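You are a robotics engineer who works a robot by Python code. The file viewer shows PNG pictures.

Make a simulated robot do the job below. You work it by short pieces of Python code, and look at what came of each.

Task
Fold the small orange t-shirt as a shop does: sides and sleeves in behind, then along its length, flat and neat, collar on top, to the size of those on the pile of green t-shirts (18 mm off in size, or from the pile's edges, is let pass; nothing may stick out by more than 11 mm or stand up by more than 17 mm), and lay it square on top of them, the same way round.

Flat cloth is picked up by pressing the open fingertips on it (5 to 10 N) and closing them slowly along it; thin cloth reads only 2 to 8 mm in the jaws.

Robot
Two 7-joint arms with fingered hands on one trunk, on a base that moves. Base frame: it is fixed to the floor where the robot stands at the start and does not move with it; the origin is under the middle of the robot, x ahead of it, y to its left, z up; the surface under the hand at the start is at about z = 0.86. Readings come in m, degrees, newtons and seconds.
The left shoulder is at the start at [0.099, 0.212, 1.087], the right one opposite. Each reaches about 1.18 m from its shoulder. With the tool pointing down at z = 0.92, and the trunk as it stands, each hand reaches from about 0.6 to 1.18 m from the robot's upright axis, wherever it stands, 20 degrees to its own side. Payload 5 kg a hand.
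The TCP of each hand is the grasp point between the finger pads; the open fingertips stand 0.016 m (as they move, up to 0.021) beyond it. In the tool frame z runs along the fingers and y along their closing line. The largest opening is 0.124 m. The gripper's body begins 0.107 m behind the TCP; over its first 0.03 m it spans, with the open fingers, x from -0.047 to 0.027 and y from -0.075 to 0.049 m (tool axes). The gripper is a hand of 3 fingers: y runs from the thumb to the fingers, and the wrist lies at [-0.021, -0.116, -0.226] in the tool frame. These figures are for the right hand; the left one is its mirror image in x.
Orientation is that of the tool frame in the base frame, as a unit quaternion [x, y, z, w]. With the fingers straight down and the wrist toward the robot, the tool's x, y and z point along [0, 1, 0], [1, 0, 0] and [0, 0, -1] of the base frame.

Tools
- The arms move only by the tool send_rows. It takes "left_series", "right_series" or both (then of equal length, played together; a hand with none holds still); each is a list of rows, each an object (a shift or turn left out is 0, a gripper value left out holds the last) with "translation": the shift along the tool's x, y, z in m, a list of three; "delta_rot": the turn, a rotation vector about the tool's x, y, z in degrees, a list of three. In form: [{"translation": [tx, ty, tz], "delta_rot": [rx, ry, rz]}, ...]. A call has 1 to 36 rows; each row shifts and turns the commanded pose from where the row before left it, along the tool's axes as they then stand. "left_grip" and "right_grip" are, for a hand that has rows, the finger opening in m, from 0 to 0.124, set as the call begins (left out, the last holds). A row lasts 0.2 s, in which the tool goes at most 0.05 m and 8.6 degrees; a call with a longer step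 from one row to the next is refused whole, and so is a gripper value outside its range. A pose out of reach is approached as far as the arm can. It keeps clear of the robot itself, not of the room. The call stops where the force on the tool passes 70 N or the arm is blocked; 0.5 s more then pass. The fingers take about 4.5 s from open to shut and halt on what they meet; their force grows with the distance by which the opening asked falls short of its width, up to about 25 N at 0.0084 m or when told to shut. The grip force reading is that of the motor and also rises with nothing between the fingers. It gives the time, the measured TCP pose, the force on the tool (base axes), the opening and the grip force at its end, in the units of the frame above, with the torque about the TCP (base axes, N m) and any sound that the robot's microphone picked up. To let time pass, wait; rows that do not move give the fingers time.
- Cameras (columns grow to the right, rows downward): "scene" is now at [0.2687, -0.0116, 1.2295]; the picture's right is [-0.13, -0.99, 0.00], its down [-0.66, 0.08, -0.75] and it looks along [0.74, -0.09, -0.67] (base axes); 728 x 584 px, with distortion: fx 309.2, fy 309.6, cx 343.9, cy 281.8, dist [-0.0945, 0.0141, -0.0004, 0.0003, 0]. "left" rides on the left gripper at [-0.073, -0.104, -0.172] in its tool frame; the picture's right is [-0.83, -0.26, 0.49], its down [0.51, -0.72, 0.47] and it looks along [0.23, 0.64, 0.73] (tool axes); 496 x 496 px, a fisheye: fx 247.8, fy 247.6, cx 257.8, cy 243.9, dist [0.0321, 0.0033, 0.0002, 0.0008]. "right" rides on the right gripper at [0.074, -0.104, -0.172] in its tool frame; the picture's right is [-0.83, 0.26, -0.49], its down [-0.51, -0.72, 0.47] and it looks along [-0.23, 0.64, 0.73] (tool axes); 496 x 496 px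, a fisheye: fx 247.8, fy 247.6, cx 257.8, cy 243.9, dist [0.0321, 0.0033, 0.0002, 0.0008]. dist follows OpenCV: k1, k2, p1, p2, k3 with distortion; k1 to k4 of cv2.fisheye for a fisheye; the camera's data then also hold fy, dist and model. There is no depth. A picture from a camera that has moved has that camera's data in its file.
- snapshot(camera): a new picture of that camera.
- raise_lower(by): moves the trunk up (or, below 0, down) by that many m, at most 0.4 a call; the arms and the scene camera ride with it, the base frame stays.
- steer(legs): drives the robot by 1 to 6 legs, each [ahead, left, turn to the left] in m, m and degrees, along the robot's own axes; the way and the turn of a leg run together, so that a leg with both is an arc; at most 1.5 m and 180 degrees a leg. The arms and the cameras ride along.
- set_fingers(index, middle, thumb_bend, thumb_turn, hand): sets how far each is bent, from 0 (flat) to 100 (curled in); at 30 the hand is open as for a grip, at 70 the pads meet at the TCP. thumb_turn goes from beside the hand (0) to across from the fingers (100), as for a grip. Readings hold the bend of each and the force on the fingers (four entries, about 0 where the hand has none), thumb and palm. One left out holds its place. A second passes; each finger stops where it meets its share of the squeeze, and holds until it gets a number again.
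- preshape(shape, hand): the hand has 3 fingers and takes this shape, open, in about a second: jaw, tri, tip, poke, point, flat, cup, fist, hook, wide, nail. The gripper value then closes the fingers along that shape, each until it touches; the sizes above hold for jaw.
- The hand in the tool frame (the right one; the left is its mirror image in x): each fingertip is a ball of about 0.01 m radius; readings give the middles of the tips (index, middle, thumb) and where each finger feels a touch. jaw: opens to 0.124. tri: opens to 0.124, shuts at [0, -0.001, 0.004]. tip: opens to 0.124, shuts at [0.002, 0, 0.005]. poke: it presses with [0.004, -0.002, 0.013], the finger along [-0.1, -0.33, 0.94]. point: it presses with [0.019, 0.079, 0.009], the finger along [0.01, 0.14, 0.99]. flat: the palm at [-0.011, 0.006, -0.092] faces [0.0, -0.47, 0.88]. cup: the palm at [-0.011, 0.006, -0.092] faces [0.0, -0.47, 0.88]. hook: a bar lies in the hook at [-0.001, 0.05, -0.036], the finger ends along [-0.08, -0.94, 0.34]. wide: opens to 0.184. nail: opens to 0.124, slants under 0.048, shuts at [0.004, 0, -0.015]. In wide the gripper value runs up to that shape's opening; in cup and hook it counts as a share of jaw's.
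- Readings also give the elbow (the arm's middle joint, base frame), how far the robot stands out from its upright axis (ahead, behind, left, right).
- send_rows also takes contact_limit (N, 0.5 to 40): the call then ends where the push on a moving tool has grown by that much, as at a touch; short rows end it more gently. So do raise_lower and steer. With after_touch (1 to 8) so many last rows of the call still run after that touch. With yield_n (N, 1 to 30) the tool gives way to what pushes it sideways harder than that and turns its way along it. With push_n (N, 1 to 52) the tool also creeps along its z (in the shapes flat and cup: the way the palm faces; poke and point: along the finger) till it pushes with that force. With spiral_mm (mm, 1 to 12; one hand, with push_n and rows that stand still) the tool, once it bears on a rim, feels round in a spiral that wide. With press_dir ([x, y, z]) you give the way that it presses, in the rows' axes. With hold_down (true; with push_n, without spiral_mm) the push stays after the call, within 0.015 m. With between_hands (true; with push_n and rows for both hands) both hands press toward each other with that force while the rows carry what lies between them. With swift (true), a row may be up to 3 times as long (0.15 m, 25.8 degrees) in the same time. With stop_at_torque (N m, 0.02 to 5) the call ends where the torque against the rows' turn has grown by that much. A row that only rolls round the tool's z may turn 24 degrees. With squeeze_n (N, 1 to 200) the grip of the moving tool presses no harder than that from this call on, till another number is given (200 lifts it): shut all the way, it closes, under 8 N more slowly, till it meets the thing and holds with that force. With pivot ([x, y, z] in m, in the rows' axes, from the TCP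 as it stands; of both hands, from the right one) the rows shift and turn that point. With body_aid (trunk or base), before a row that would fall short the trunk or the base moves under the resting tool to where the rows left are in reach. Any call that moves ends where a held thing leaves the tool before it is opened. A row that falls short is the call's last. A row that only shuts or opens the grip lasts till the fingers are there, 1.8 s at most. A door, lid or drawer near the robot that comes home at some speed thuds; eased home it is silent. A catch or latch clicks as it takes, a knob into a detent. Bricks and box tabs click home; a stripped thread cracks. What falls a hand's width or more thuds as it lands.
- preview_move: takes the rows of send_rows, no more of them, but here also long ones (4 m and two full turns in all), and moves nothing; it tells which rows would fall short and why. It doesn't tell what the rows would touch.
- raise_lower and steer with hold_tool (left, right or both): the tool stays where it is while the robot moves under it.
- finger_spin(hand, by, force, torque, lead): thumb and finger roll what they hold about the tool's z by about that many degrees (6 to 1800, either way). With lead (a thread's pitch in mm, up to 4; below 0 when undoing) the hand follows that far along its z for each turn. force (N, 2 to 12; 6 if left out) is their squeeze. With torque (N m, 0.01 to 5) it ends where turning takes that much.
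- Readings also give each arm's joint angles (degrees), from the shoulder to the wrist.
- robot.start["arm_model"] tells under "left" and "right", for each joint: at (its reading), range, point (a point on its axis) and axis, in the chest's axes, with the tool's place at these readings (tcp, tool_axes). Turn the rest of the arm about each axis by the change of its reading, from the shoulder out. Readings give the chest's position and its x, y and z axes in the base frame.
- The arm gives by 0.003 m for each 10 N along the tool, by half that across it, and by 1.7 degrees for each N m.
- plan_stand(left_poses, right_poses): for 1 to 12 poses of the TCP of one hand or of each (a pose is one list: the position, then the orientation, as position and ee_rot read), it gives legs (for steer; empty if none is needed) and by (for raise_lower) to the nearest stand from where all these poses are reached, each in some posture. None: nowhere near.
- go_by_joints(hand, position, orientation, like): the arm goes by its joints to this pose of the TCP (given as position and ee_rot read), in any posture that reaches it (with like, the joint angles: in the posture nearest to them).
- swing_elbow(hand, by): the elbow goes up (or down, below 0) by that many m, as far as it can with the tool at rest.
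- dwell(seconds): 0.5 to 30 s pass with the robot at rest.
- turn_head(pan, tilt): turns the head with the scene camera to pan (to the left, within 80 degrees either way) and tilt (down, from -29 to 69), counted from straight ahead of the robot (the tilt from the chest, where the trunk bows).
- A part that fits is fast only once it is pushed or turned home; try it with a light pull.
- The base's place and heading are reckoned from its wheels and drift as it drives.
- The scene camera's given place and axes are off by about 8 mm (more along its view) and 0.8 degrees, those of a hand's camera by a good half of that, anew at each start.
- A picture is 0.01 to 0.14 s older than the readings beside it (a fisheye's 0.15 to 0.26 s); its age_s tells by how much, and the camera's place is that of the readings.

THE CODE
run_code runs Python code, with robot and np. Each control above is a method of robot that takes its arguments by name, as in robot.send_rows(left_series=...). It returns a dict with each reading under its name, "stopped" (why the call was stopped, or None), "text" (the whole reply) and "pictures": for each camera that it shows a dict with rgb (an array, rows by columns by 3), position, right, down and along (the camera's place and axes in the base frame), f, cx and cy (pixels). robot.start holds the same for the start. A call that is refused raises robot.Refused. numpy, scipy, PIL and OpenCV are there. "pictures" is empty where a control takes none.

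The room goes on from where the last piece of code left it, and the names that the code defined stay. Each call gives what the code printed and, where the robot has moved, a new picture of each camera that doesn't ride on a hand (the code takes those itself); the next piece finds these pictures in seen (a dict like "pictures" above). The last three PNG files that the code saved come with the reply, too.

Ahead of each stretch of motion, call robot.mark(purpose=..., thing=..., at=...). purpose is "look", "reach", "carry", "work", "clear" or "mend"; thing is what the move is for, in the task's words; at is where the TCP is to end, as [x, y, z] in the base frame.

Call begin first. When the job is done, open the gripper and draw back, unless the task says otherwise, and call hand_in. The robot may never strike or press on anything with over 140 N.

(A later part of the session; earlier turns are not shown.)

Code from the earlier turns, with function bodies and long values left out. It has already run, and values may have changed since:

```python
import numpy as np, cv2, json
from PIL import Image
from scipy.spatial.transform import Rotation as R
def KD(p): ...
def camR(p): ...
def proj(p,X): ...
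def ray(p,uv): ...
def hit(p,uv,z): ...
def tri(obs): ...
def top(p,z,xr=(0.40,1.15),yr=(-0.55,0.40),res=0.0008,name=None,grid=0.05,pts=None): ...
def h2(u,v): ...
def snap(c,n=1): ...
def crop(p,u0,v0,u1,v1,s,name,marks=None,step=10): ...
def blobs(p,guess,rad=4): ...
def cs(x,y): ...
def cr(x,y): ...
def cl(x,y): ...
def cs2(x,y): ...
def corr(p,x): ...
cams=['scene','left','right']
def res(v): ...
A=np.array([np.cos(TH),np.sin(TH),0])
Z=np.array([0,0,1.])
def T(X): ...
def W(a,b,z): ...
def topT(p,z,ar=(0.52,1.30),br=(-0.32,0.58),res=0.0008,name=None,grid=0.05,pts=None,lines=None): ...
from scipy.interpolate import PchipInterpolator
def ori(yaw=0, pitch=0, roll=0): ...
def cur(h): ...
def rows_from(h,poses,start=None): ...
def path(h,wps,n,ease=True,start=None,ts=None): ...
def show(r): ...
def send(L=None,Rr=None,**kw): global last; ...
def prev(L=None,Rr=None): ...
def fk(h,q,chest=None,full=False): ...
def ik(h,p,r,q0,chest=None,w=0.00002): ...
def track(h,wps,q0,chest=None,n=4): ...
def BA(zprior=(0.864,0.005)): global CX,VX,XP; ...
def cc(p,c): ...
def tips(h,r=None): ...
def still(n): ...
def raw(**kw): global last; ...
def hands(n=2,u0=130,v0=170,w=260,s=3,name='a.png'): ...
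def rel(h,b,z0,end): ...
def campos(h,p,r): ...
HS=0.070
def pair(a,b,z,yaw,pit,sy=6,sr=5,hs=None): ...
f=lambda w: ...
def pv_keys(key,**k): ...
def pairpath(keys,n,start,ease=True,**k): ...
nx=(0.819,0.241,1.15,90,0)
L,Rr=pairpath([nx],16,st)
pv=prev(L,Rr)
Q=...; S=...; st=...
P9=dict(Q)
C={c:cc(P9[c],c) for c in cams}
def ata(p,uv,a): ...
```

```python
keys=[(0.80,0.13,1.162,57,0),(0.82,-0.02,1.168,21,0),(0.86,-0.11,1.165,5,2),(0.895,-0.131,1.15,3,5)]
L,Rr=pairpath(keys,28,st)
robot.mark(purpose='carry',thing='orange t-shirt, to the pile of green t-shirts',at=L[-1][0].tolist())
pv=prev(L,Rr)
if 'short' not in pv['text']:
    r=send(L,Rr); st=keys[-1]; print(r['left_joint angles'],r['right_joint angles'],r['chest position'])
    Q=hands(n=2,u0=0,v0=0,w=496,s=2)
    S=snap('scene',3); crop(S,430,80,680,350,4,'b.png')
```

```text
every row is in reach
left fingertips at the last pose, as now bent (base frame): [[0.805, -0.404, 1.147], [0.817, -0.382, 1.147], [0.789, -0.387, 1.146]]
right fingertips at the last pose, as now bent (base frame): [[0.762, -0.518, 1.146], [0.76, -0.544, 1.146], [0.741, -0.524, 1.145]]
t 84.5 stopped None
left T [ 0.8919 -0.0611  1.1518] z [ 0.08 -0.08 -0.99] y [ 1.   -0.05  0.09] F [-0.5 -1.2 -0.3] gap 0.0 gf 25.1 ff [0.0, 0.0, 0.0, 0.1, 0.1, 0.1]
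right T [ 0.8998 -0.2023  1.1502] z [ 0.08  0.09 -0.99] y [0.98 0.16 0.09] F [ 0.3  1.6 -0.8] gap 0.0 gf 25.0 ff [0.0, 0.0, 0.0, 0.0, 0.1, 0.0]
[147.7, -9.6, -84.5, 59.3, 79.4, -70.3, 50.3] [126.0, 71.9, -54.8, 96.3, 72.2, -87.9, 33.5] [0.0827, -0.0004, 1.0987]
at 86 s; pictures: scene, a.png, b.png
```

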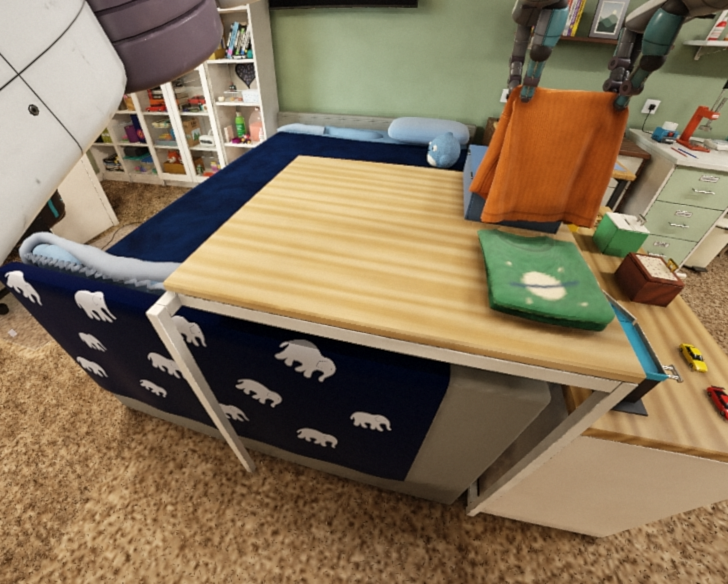

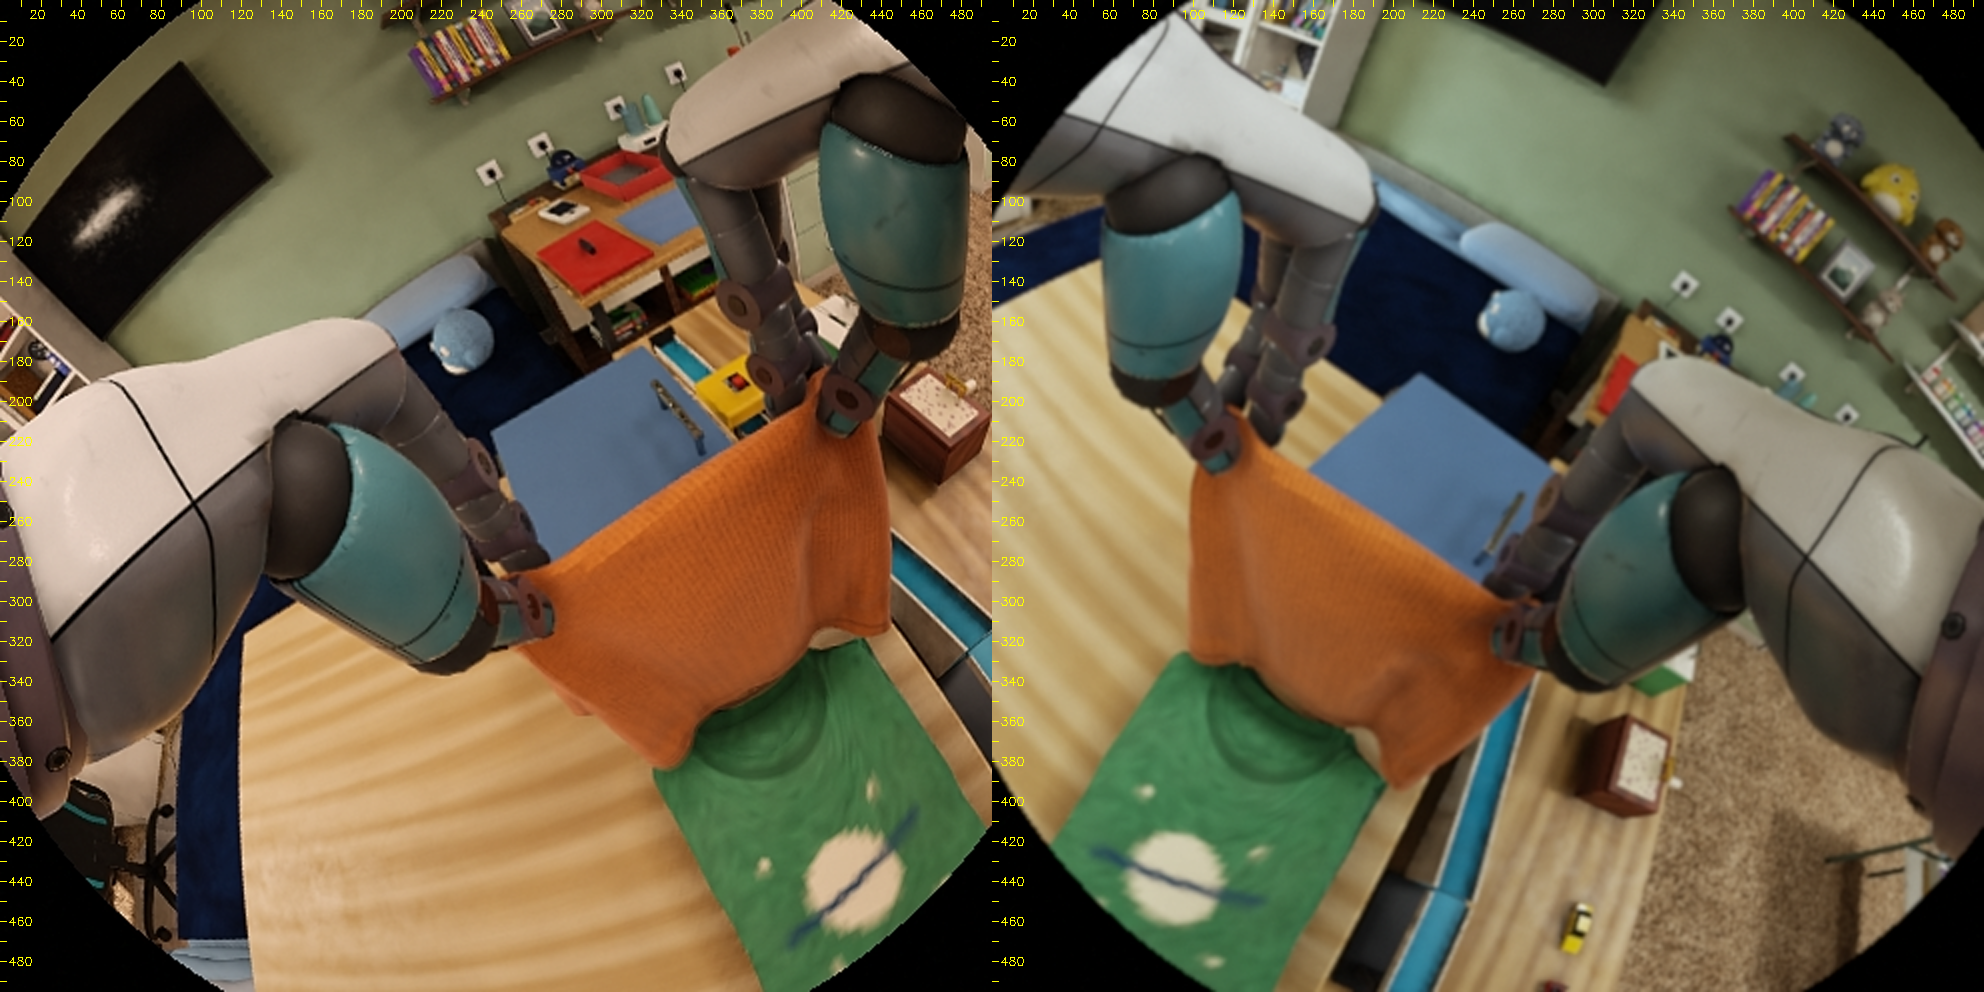

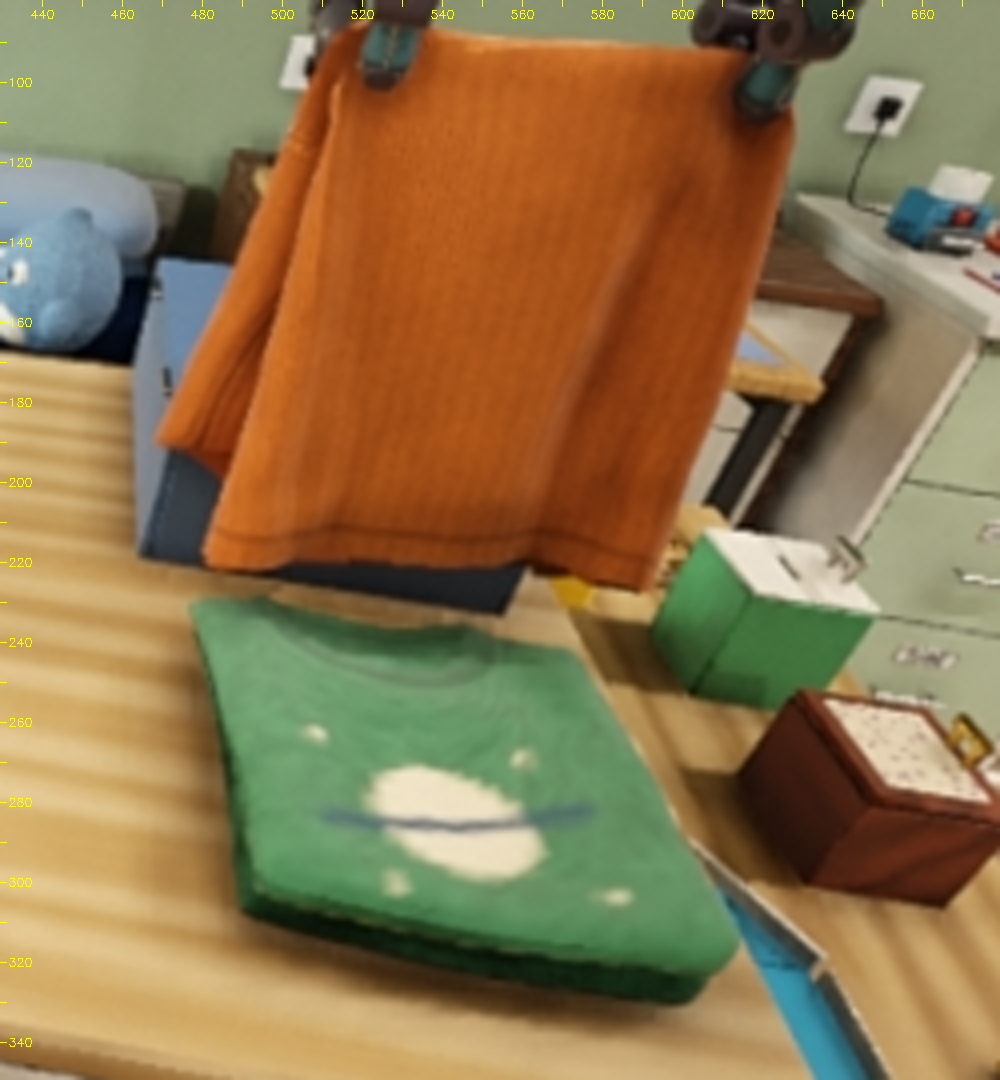

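```python
P10=dict(Q); P10['scene']=S; C={c:cc(P10[c],c) for c in cams}
for k,o in {'hem L':[('left',h2(655,764)),('right',h2(1191-992,655)),('scene',(480.5,220))],'hem R':[('left',h2(888,631)),('right',h2(1398-992,789)),('scene',(591.5,226))],
  'sh L':[('left',h2(580,714)),('scene',(469,189.5))],'pile FL':[('left',h2(652,773)),('right',h2(1185-992,654)),('scene',(477.3,231))],'pile FR':[('left',h2(863,639)),('right',h2(1386-992,787)),('scene',(573,242))],
  'g1':[('left',h2(764,865)),('right',h2(1146-992,791)),('scene',(508.3,262.6))],'g4':[('left',h2(872,788)),('right',h2(1259-992,852)),('scene',(560,269))],
  'thumbL':[('left',h2(528,620)),('right',h2(1218-992,455)),('scene',(526,96))],'thumbR':[('left',h2(838,418)),('right',h2(1515-992,640)),('scene',(620,104))]}.items():
    X,e=tri([(C[c],uv) for c,uv in o]); print(k,T(X).round(4),e)
print(T(tips('left')).round(4),T(tips('right')).round(4))
i1=topT(C['left'],0.897,(0.60,0.95),(-0.29,0.01),0.0005,grid=0.02); i2=topT(C['right'],0.897,(0.60,0.95),(-0.29,0.01),0.0005,grid=0.02)
Image.fromarray(np.hstack([i1,i2])).save('b.png')
```

```text
hem L [ 0.845  -0.0475  0.9172] [array([-1.5, -0.5]), array([-1.9, -2.3]), array([3. , 1.8])]
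hem R [ 0.8389 -0.2411  0.9463] [array([-1.9, -1.4]), array([0.2, 3.2]), array([-0.9, -0.4])]
sh L [ 0.8955 -0.0151  0.9576] [array([-2.9,  0.2]), array([1.8, 1.1])]
pile FL [ 0.8434 -0.0412  0.8951] [array([-0.2, -1.2]), array([-1.1,  0.5]), array([0.2, 0.1])]
pile FR [ 0.8499 -0.2365  0.8997] [array([-0.7,  0.6]), array([-0.8, -1.6]), array([2.3, 0.5])]
g1 [ 0.7379 -0.0873  0.9013] [array([-1.6,  0.8]), array([1.1, 0.8]), array([ 0.4, -0. ])]
g4 [ 0.7491 -0.181   0.8982] [array([-1.4,  0.6]), array([1. , 0.9]), array([ 0.2, -0.1])]
thumbL [ 0.8753 -0.0613  1.1437] [array([-0.6, -0.3]), array([-0. ,  0.6]), array([ 0., -0.])]
thumbR [ 0.8815 -0.2119  1.1476] [array([-0.5, -1.8]), array([-0.7,  1.8]), array([-0.6,  0. ])]
[[ 0.8979 -0.07    1.1469]
 [ 0.898  -0.0474  1.1472]
 [ 0.8768 -0.0637  1.1465]] [[ 0.8987 -0.1924  1.1466]
 [ 0.9081 -0.2169  1.1444]
 [ 0.8852 -0.2079  1.1446]]
at 86 s; pictures: b.png
```

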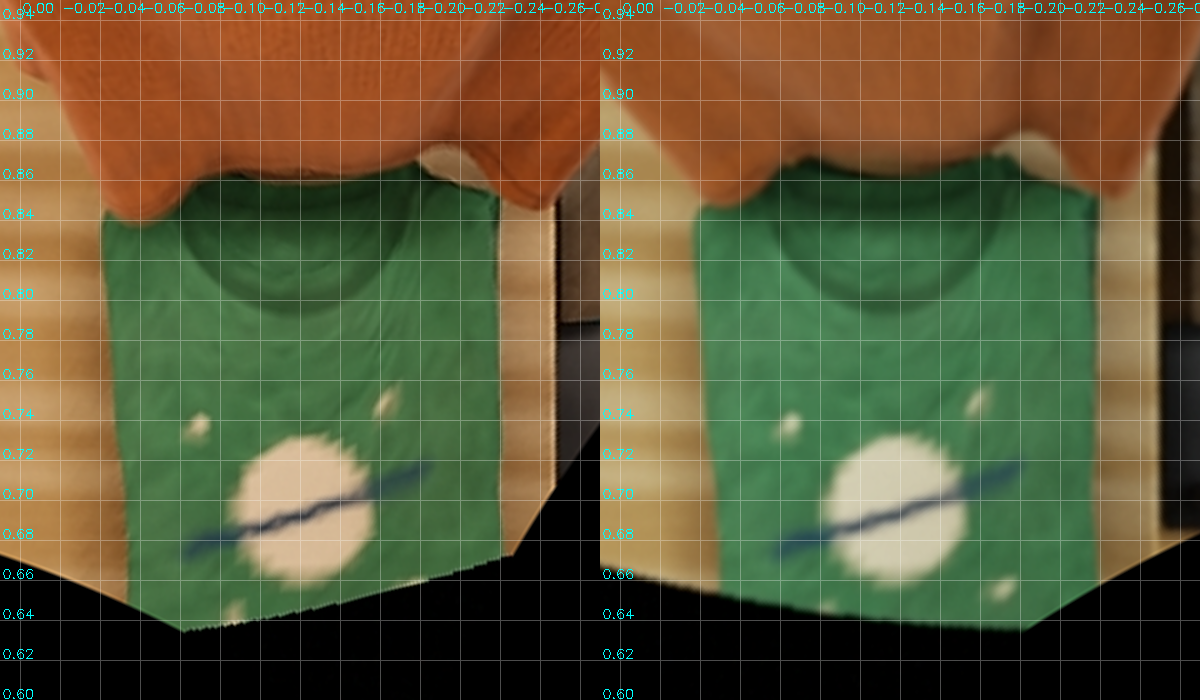

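```python
for a in [0.84,0.855,0.87]: print('hem',a,ata(C['scene'],[(480.3,218),(484,221.7),(497,222),(515,219.8),(540,221),(560,220.8),(575,225.5),(591.5,226.5)],a)[:,1:].round(3).tolist())
for a in [0.90,0.92,0.94]: print('collar',a,ata(C['scene'],[(468.7,189.5),(477,193),(486,198),(490,141),(505,105)],a)[:,1:].round(3).tolist())
print('top',ata(C['scene'],[(514,87),(540,88.5),(570,91),(612,92),(628,110)],0.888).round(3))
for z in [0.925,0.94,0.955]: print('leftcam collar corner',z,T(hit(C['left'],[h2(580,714),h2(545,690)],z)).round(3).tolist())
print(T(C['left']['position']).round(3),T(C['right']['position']).round(3))
Image.fromarray(np.hstack([crop(P10['left'],240,170,470,400,4,None),crop(P10['right'],70,180,300,410,4,None)])).save('a.png')
```

```text
hem 0.84 [[-0.038, 0.927], [-0.047, 0.92], [-0.072, 0.924], [-0.103, 0.934], [-0.149, 0.939], [-0.184, 0.946], [-0.214, 0.941], [-0.244, 0.944]]
hem 0.855 [[-0.041, 0.919], [-0.051, 0.912], [-0.076, 0.916], [-0.108, 0.927], [-0.155, 0.932], [-0.191, 0.939], [-0.222, 0.934], [-0.253, 0.937]]
hem 0.87 [[-0.044, 0.912], [-0.054, 0.905], [-0.08, 0.908], [-0.113, 0.919], [-0.161, 0.925], [-0.198, 0.932], [-0.23, 0.926], [-0.261, 0.93]]
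collar 0.9 [[-0.011, 0.958], [-0.029, 0.952], [-0.05, 0.944], [-0.027, 1.058], [-0.037, 1.123]]
collar 0.92 [[-0.014, 0.949], [-0.033, 0.944], [-0.054, 0.935], [-0.031, 1.053], [-0.04, 1.119]]
collar 0.94 [[-0.017, 0.941], [-0.037, 0.935], [-0.058, 0.927], [-0.034, 1.048], [-0.044, 1.116]]
top [[ 0.888 -0.041  1.154]
 [ 0.888 -0.083  1.156]
 [ 0.888 -0.131  1.157]
 [ 0.888 -0.196  1.163]
 [ 0.888 -0.232  1.14 ]]
leftcam collar corner 0.925 [[0.905, -0.011, 0.925], [0.938, 0.01, 0.925]]
leftcam collar corner 0.94 [[0.9, -0.015, 0.94], [0.932, 0.006, 0.94]]
leftcam collar corner 0.955 [[0.895, -0.019, 0.955], [0.925, 0.001, 0.955]]
[ 0.774 -0.111  1.308] [ 0.772 -0.159  1.323]
at 86 s; pictures: a.png
```

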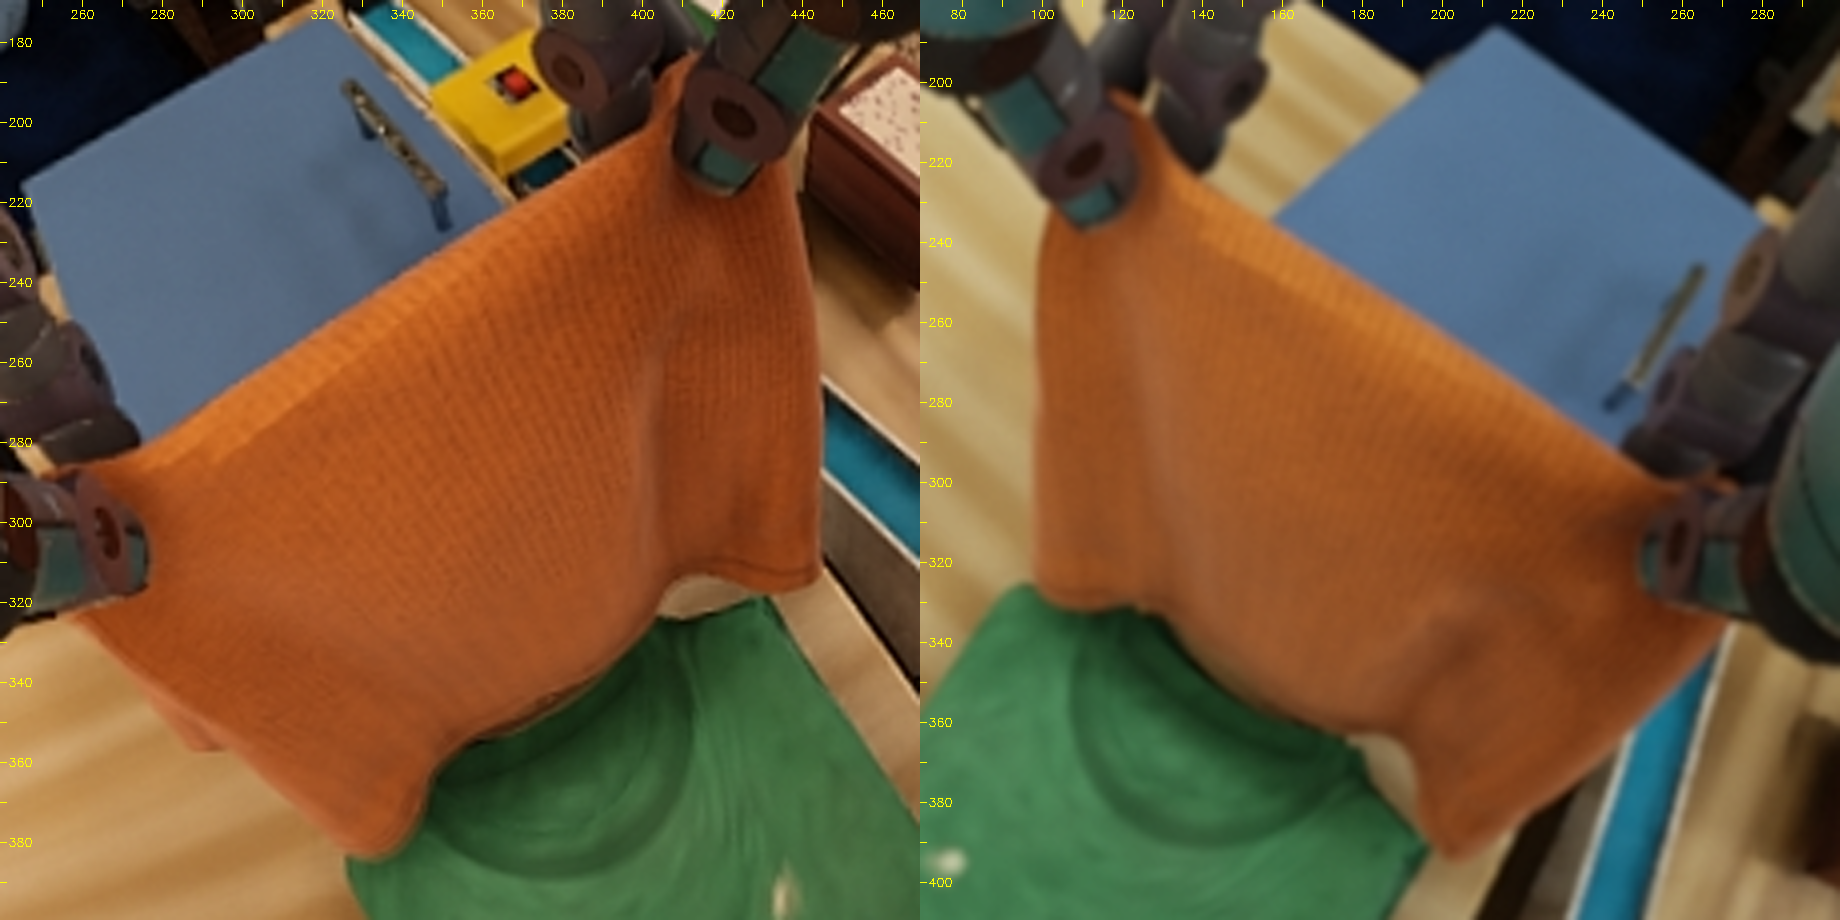

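```python
DZ=0.003
def pair(a,b,z,yaw,pit,sy=6,sr=5,hs=None):
    hs=hs or HS
    Rp=ori(yaw,pit); x=Rp.apply([1,0,0]); c=W(a,b,z)
    return ((c+hs*x+Z*DZ,Rp*R.from_rotvec([0,0,np.radians(sy)])*R.from_rotvec([0,np.radians(-sr),0])),
            (c-hs*x-Z*DZ,Rp*R.from_rotvec([0,0,np.radians(-sy)])*R.from_rotvec([0,np.radians(sr),0])))
HS=0.069
keys=[(0.905,-0.130,1.135,2.5,11),(0.902,-0.130,1.118,2.5,14),(0.86,-0.132,1.108,2,15),(0.81,-0.134,1.088,2,13),(0.76,-0.136,1.052,2,10)]
L,Rr=pairpath(keys,20,st)
robot.mark(purpose='carry',thing='orange t-shirt, lay it on the pile of green t-shirts',at=W(0.64,-0.072,0.93).tolist())
pv=prev(L,Rr)
if 'short' not in pv['text']:
    r=send(L,Rr); st=keys[-1]; print(r['left_joint angles'],r['right_joint angles'],r['chest position'])
    Q=hands(n=2,u0=0,v0=0,w=496,s=2)
    S=snap('scene',3); crop(S,430,120,700,350,4,'b.png')
```

```text
every row is in reach
left fingertips at the last pose, as now bent (base frame): [[0.678, -0.359, 1.051], [0.688, -0.337, 1.051], [0.662, -0.344, 1.048]]
right fingertips at the last pose, as now bent (base frame): [[0.632, -0.469, 1.046], [0.631, -0.494, 1.044], [0.613, -0.477, 1.042]]
t 90.5 stopped None
left T [ 0.7582 -0.066   1.0544] z [ 0.17 -0.08 -0.98] y [ 0.98 -0.07  0.17] F [-0.1 -0.9 -0.4] gap 0.0 gf 24.9 ff [0.1, 0.0, 0.0, 0.0, 0.1, 0.1]
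right T [ 0.7618 -0.2042  1.049 ] z [ 0.16  0.09 -0.98] y [0.97 0.14 0.17] F [-0.1  0.7 -1. ] gap 0.0 gf 24.7 ff [0.1, 0.0, 0.1, 0.1, 0.0, 0.1]
[146.9, 2.4, -90.6, 96.0, 66.5, -69.0, 77.1] [114.5, 92.3, -55.6, 125.8, 71.0, -74.1, 50.1] [0.083, 0.0001, 1.098]
at 91 s; pictures: scene, a.png, b.png
```

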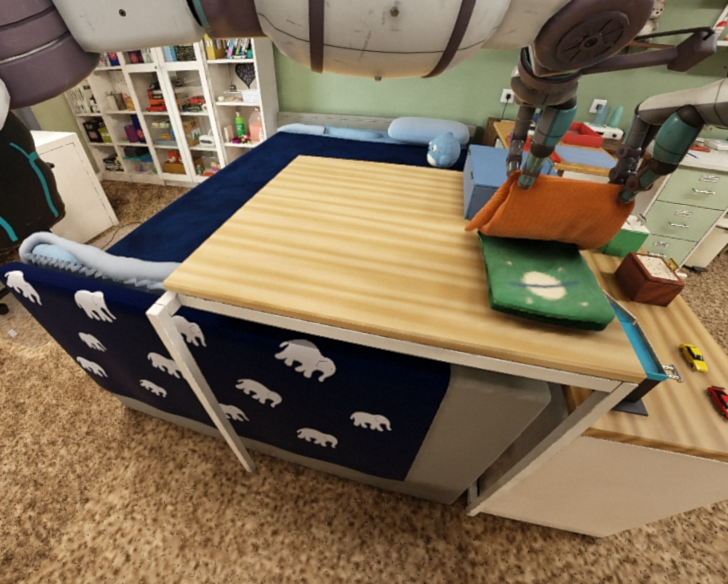

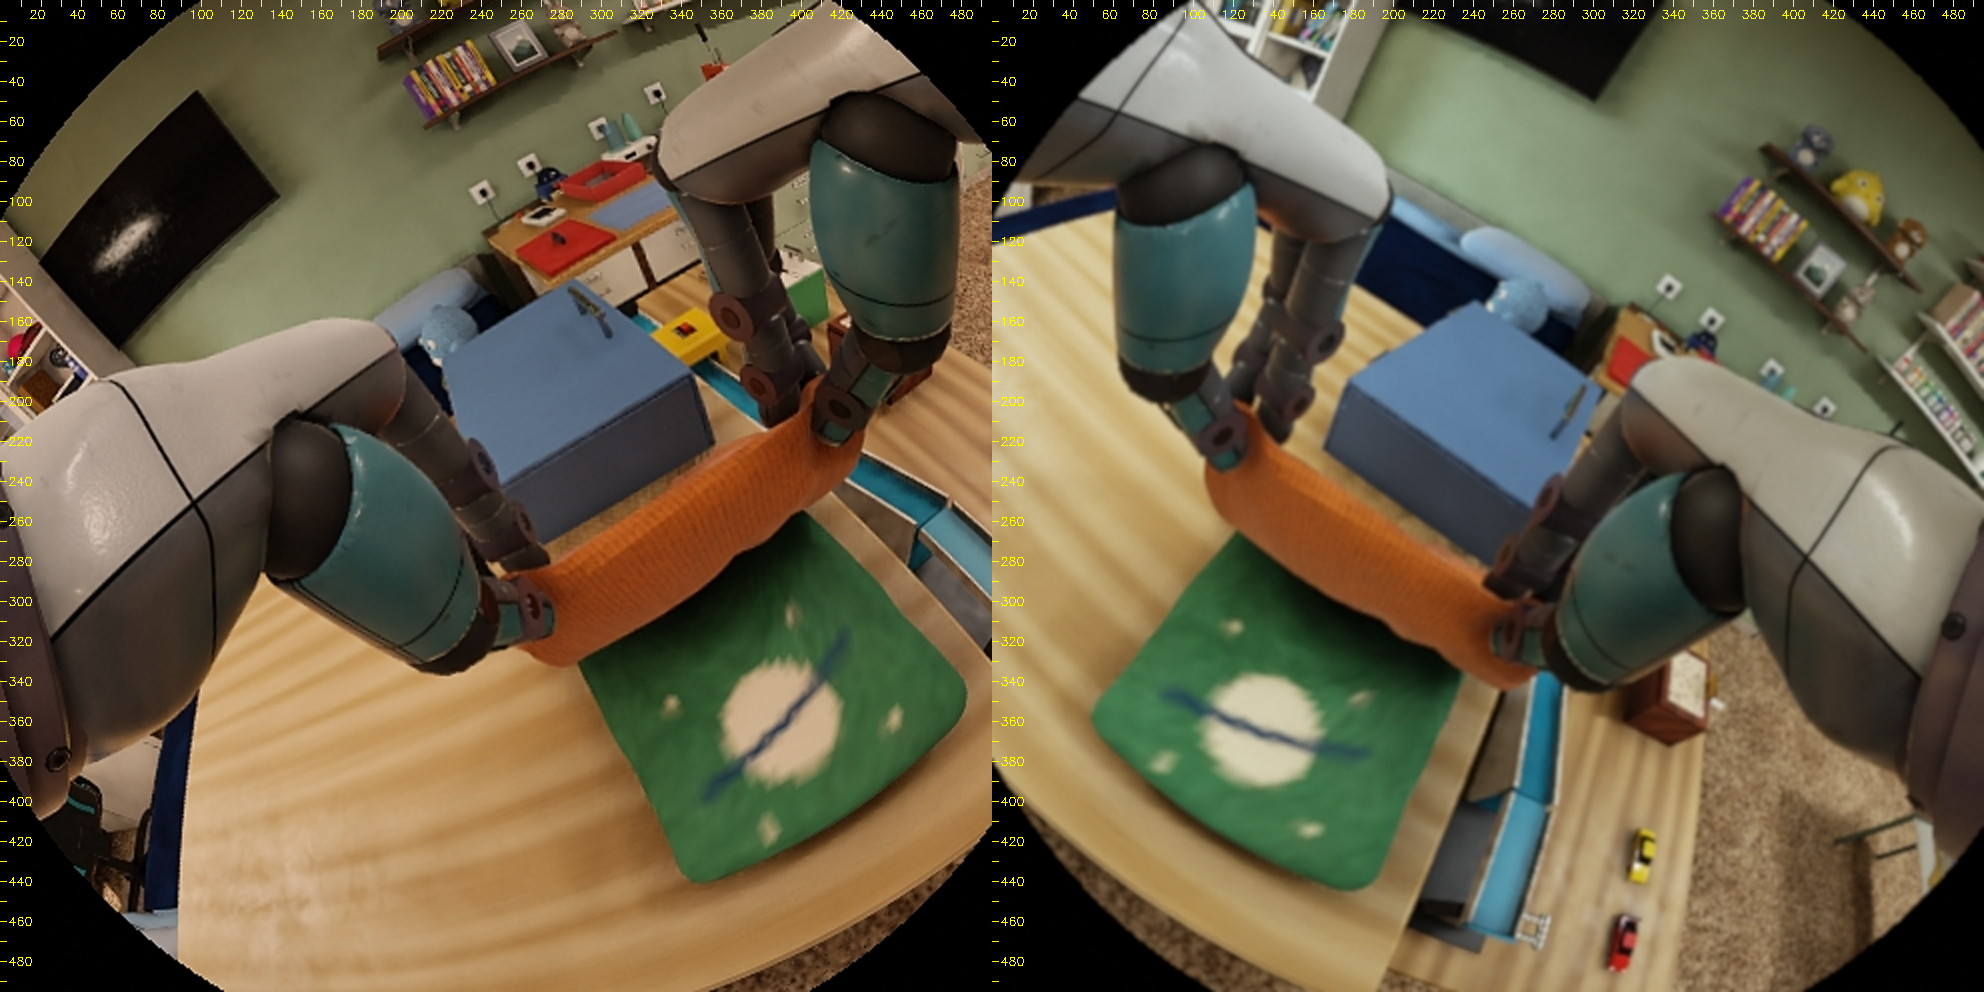

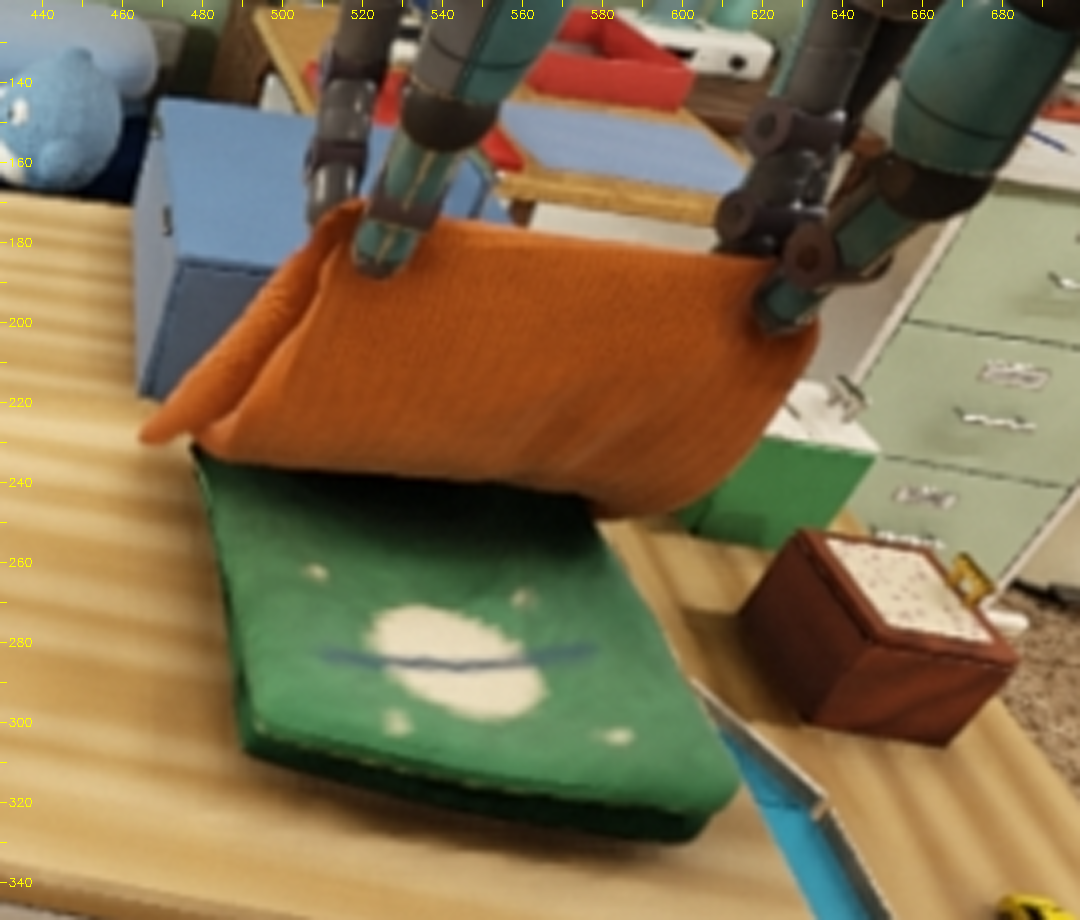

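```python
for z in [0.90,0.91]: print(T(hit(cc(S,'scene'),[(464,229),(477,229),(580,249),(596,247)],z)).round(3).tolist())
keys=[(0.71,-0.139,1.005,1.5,10),(0.668,-0.141,0.962,1,10)]
L,Rr=pairpath(keys,12,st)
pv=prev(L,Rr)
if 'short' not in pv['text']:
    r=send(L,Rr); st=keys[-1]; print(r['left_joint angles'],r['right_joint angles'],r['chest position'])
    Q=hands(n=3,u0=0,v0=0,w=496,s=2)
    S=snap('scene',3); crop(S,430,150,700,350,4,'b.png')
    P11=dict(Q); P11['scene']=S; C={c:cc(P11[c],c) for c in cams}
    i1=topT(C['left'],0.912,(0.58,0.95),(-0.29,0.01),0.0005,grid=0.02); i2=topT(C['right'],0.912,(0.58,0.95),(-0.29,0.01),0.0005,grid=0.02)
    Image.fromarray(np.hstack([i1,i2])).save('c.png')
```

```text
[[0.834, -0.012, 0.9], [0.842, -0.039, 0.9], [0.826, -0.238, 0.9], [0.844, -0.275, 0.9]]
[[0.817, -0.009, 0.91], [0.824, -0.035, 0.91], [0.808, -0.228, 0.91], [0.826, -0.264, 0.91]]
every row is in reach
left fingertips at the last pose, as now bent (base frame): [[0.592, -0.33, 0.961], [0.602, -0.308, 0.961], [0.576, -0.315, 0.959]]
right fingertips at the last pose, as now bent (base frame): [[0.544, -0.439, 0.956], [0.544, -0.465, 0.955], [0.525, -0.447, 0.952]]
t 93.7 stopped None
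left T [ 0.6663 -0.0719  0.9655] z [ 0.16 -0.09 -0.98] y [ 0.98 -0.09  0.17] F [ 0.2 -0.9  0.2] gap 0.0 gf 24.9 ff [0.1, 0.0, 0.0, 0.0, 0.1, 0.0]
right T [ 0.6696 -0.2102  0.9594] z [ 0.16  0.09 -0.98] y [0.98 0.12 0.17] F [ 0.3  0.4 -0.6] gap 0.0 gf 25.3 ff [0.0, 0.1, 0.0, 0.0, 0.1, 0.0]
[143.9, 4.6, -94.7, 112.3, 57.8, -71.8, 91.7] [112.9, 105.0, -66.3, 141.2, 63.7, -64.1, 60.9] [0.0829, -0.0, 1.0981]
at 97 s; pictures: scene, a.png, b.png, c.png
```

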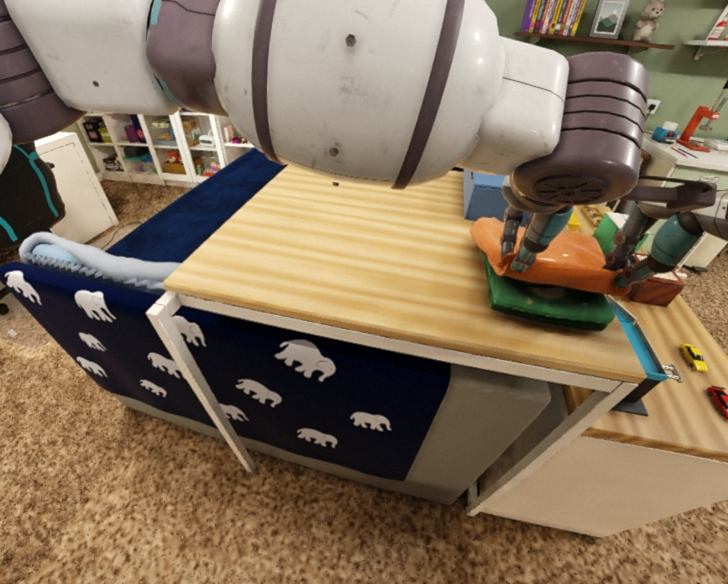

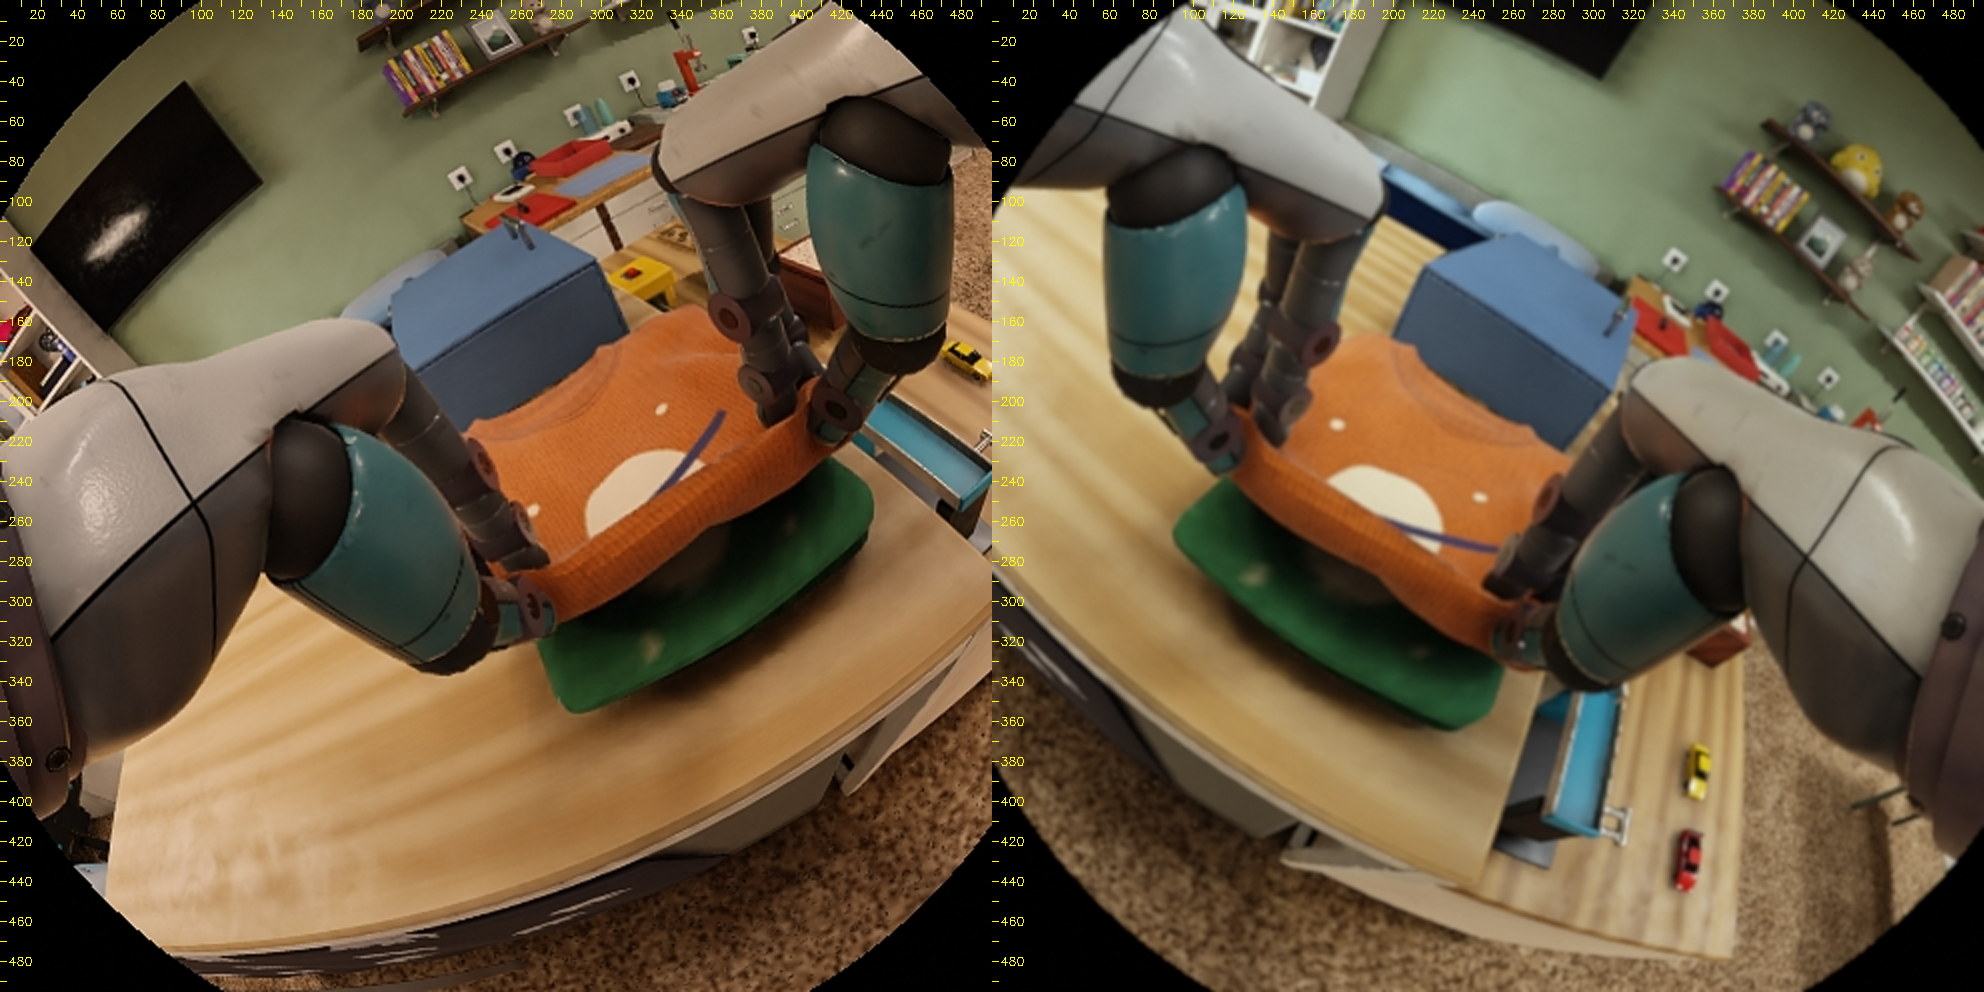

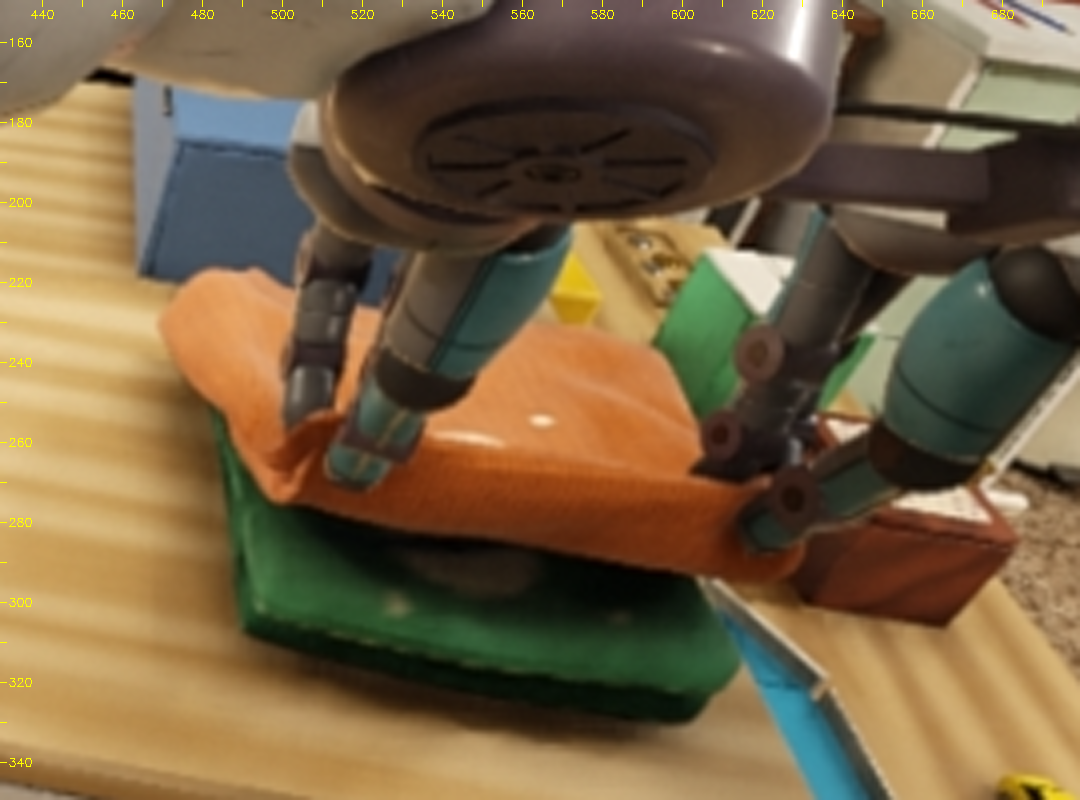

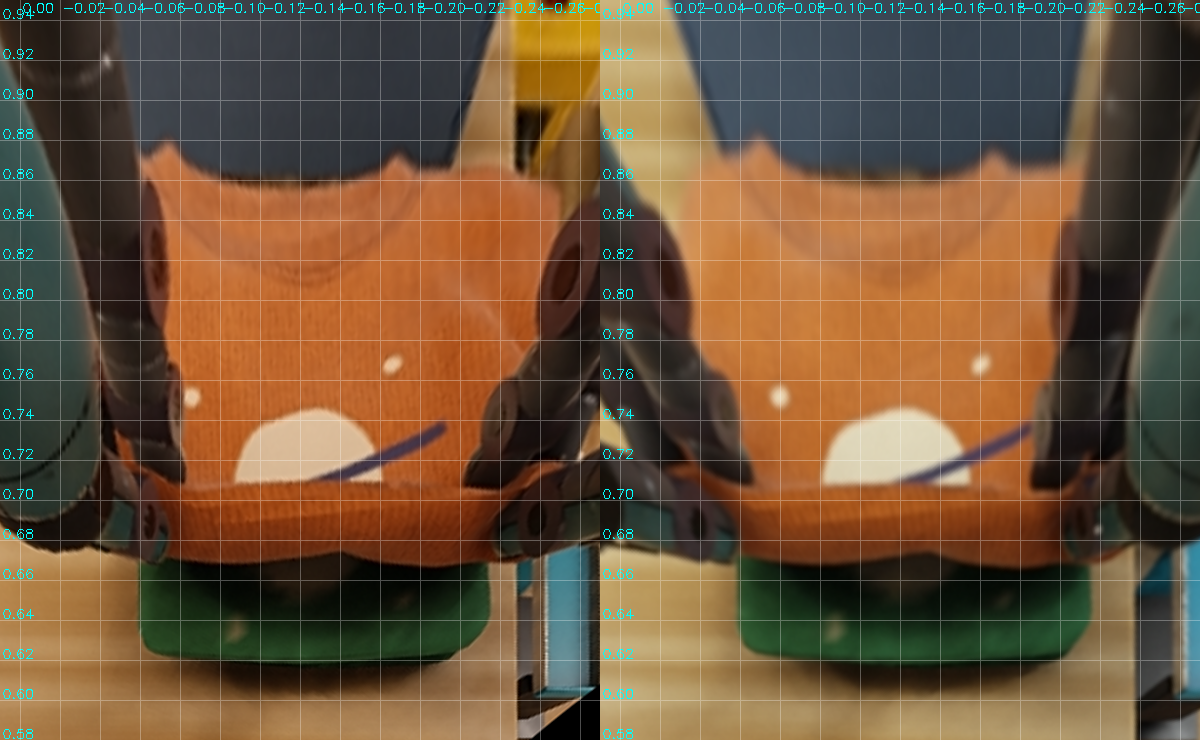

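```python
def enh(im):
    x=im.astype(np.float32); g=cv2.GaussianBlur(x,(0,0),25); return np.clip(g+(x-g)*2.5,0,255).astype(np.uint8)
Q2={c:snap(c,6) for c in cams}
a1=crop(Q2['left'],280,140,400,240,7,None); a2=crop(Q2['right'],130,150,250,250,7,None)
Image.fromarray(np.hstack([enh(a1),enh(a2)])).save('a.png')
Image.fromarray(enh(crop(Q2['scene'],455,205,635,305,8,None))).save('b.png')
dl=blobs(Q2['left'],[h2(533,510),h2(661,409)],6); dr=blobs(Q2['right'],[h2(1337-992,425),h2(1480-992,497)],6)
print(T(tri([(C['left'],dl[0]),(C['right'],dr[0])])[0]),tri([(C['left'],dl[1]),(C['right'],dr[1]),(C['scene'],(564.5,254.5))]))
print(T(tri([(C['left'],dl[1]),(C['right'],dr[1]),(C['scene'],(564.5,254.5))])[0]))
for z in [0.905,0.915,0.925,0.935]:
    print(z,'L cam',T(hit(C['left'],[h2(690,305),h2(710,312)],z))[:,:2].round(3).tolist(),'R cam',T(hit(C['right'],[h2(1360-992,335),h2(1335-992,350)],z))[:,:2].round(3).tolist(),'scene',T(hit(C['scene'],[(469,230),(480,217.5),(592,236),(603,256)],z))[:,:2].round(3).tolist())
```

```text
[ 0.72695726 -0.08909574  0.93511162] (array([ 0.63128772, -0.45211695,  0.92355165]), [array([-1.6,  0.4]), array([0.6, 0. ]), array([0.7, 0.6])])
[ 0.75531896 -0.18007554  0.92355165]
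0.905 L cam [[0.865, -0.272], [0.842, -0.275]] R cam [[0.862, -0.029], [0.826, -0.029]] scene [[0.825, -0.02], [0.885, -0.047], [0.878, -0.276], [0.805, -0.273]]
0.915 L cam [[0.849, -0.264], [0.827, -0.268]] R cam [[0.846, -0.035], [0.812, -0.035]] scene [[0.807, -0.017], [0.865, -0.042], [0.858, -0.265], [0.788, -0.261]]
0.925 L cam [[0.833, -0.257], [0.812, -0.26]] R cam [[0.831, -0.042], [0.799, -0.041]] scene [[0.789, -0.014], [0.845, -0.038], [0.839, -0.254], [0.771, -0.25]]
0.935 L cam [[0.818, -0.249], [0.797, -0.253]] R cam [[0.816, -0.048], [0.785, -0.047]] scene [[0.771, -0.01], [0.825, -0.034], [0.819, -0.242], [0.753, -0.239]]
at 104 s; pictures: a.png, b.png
```

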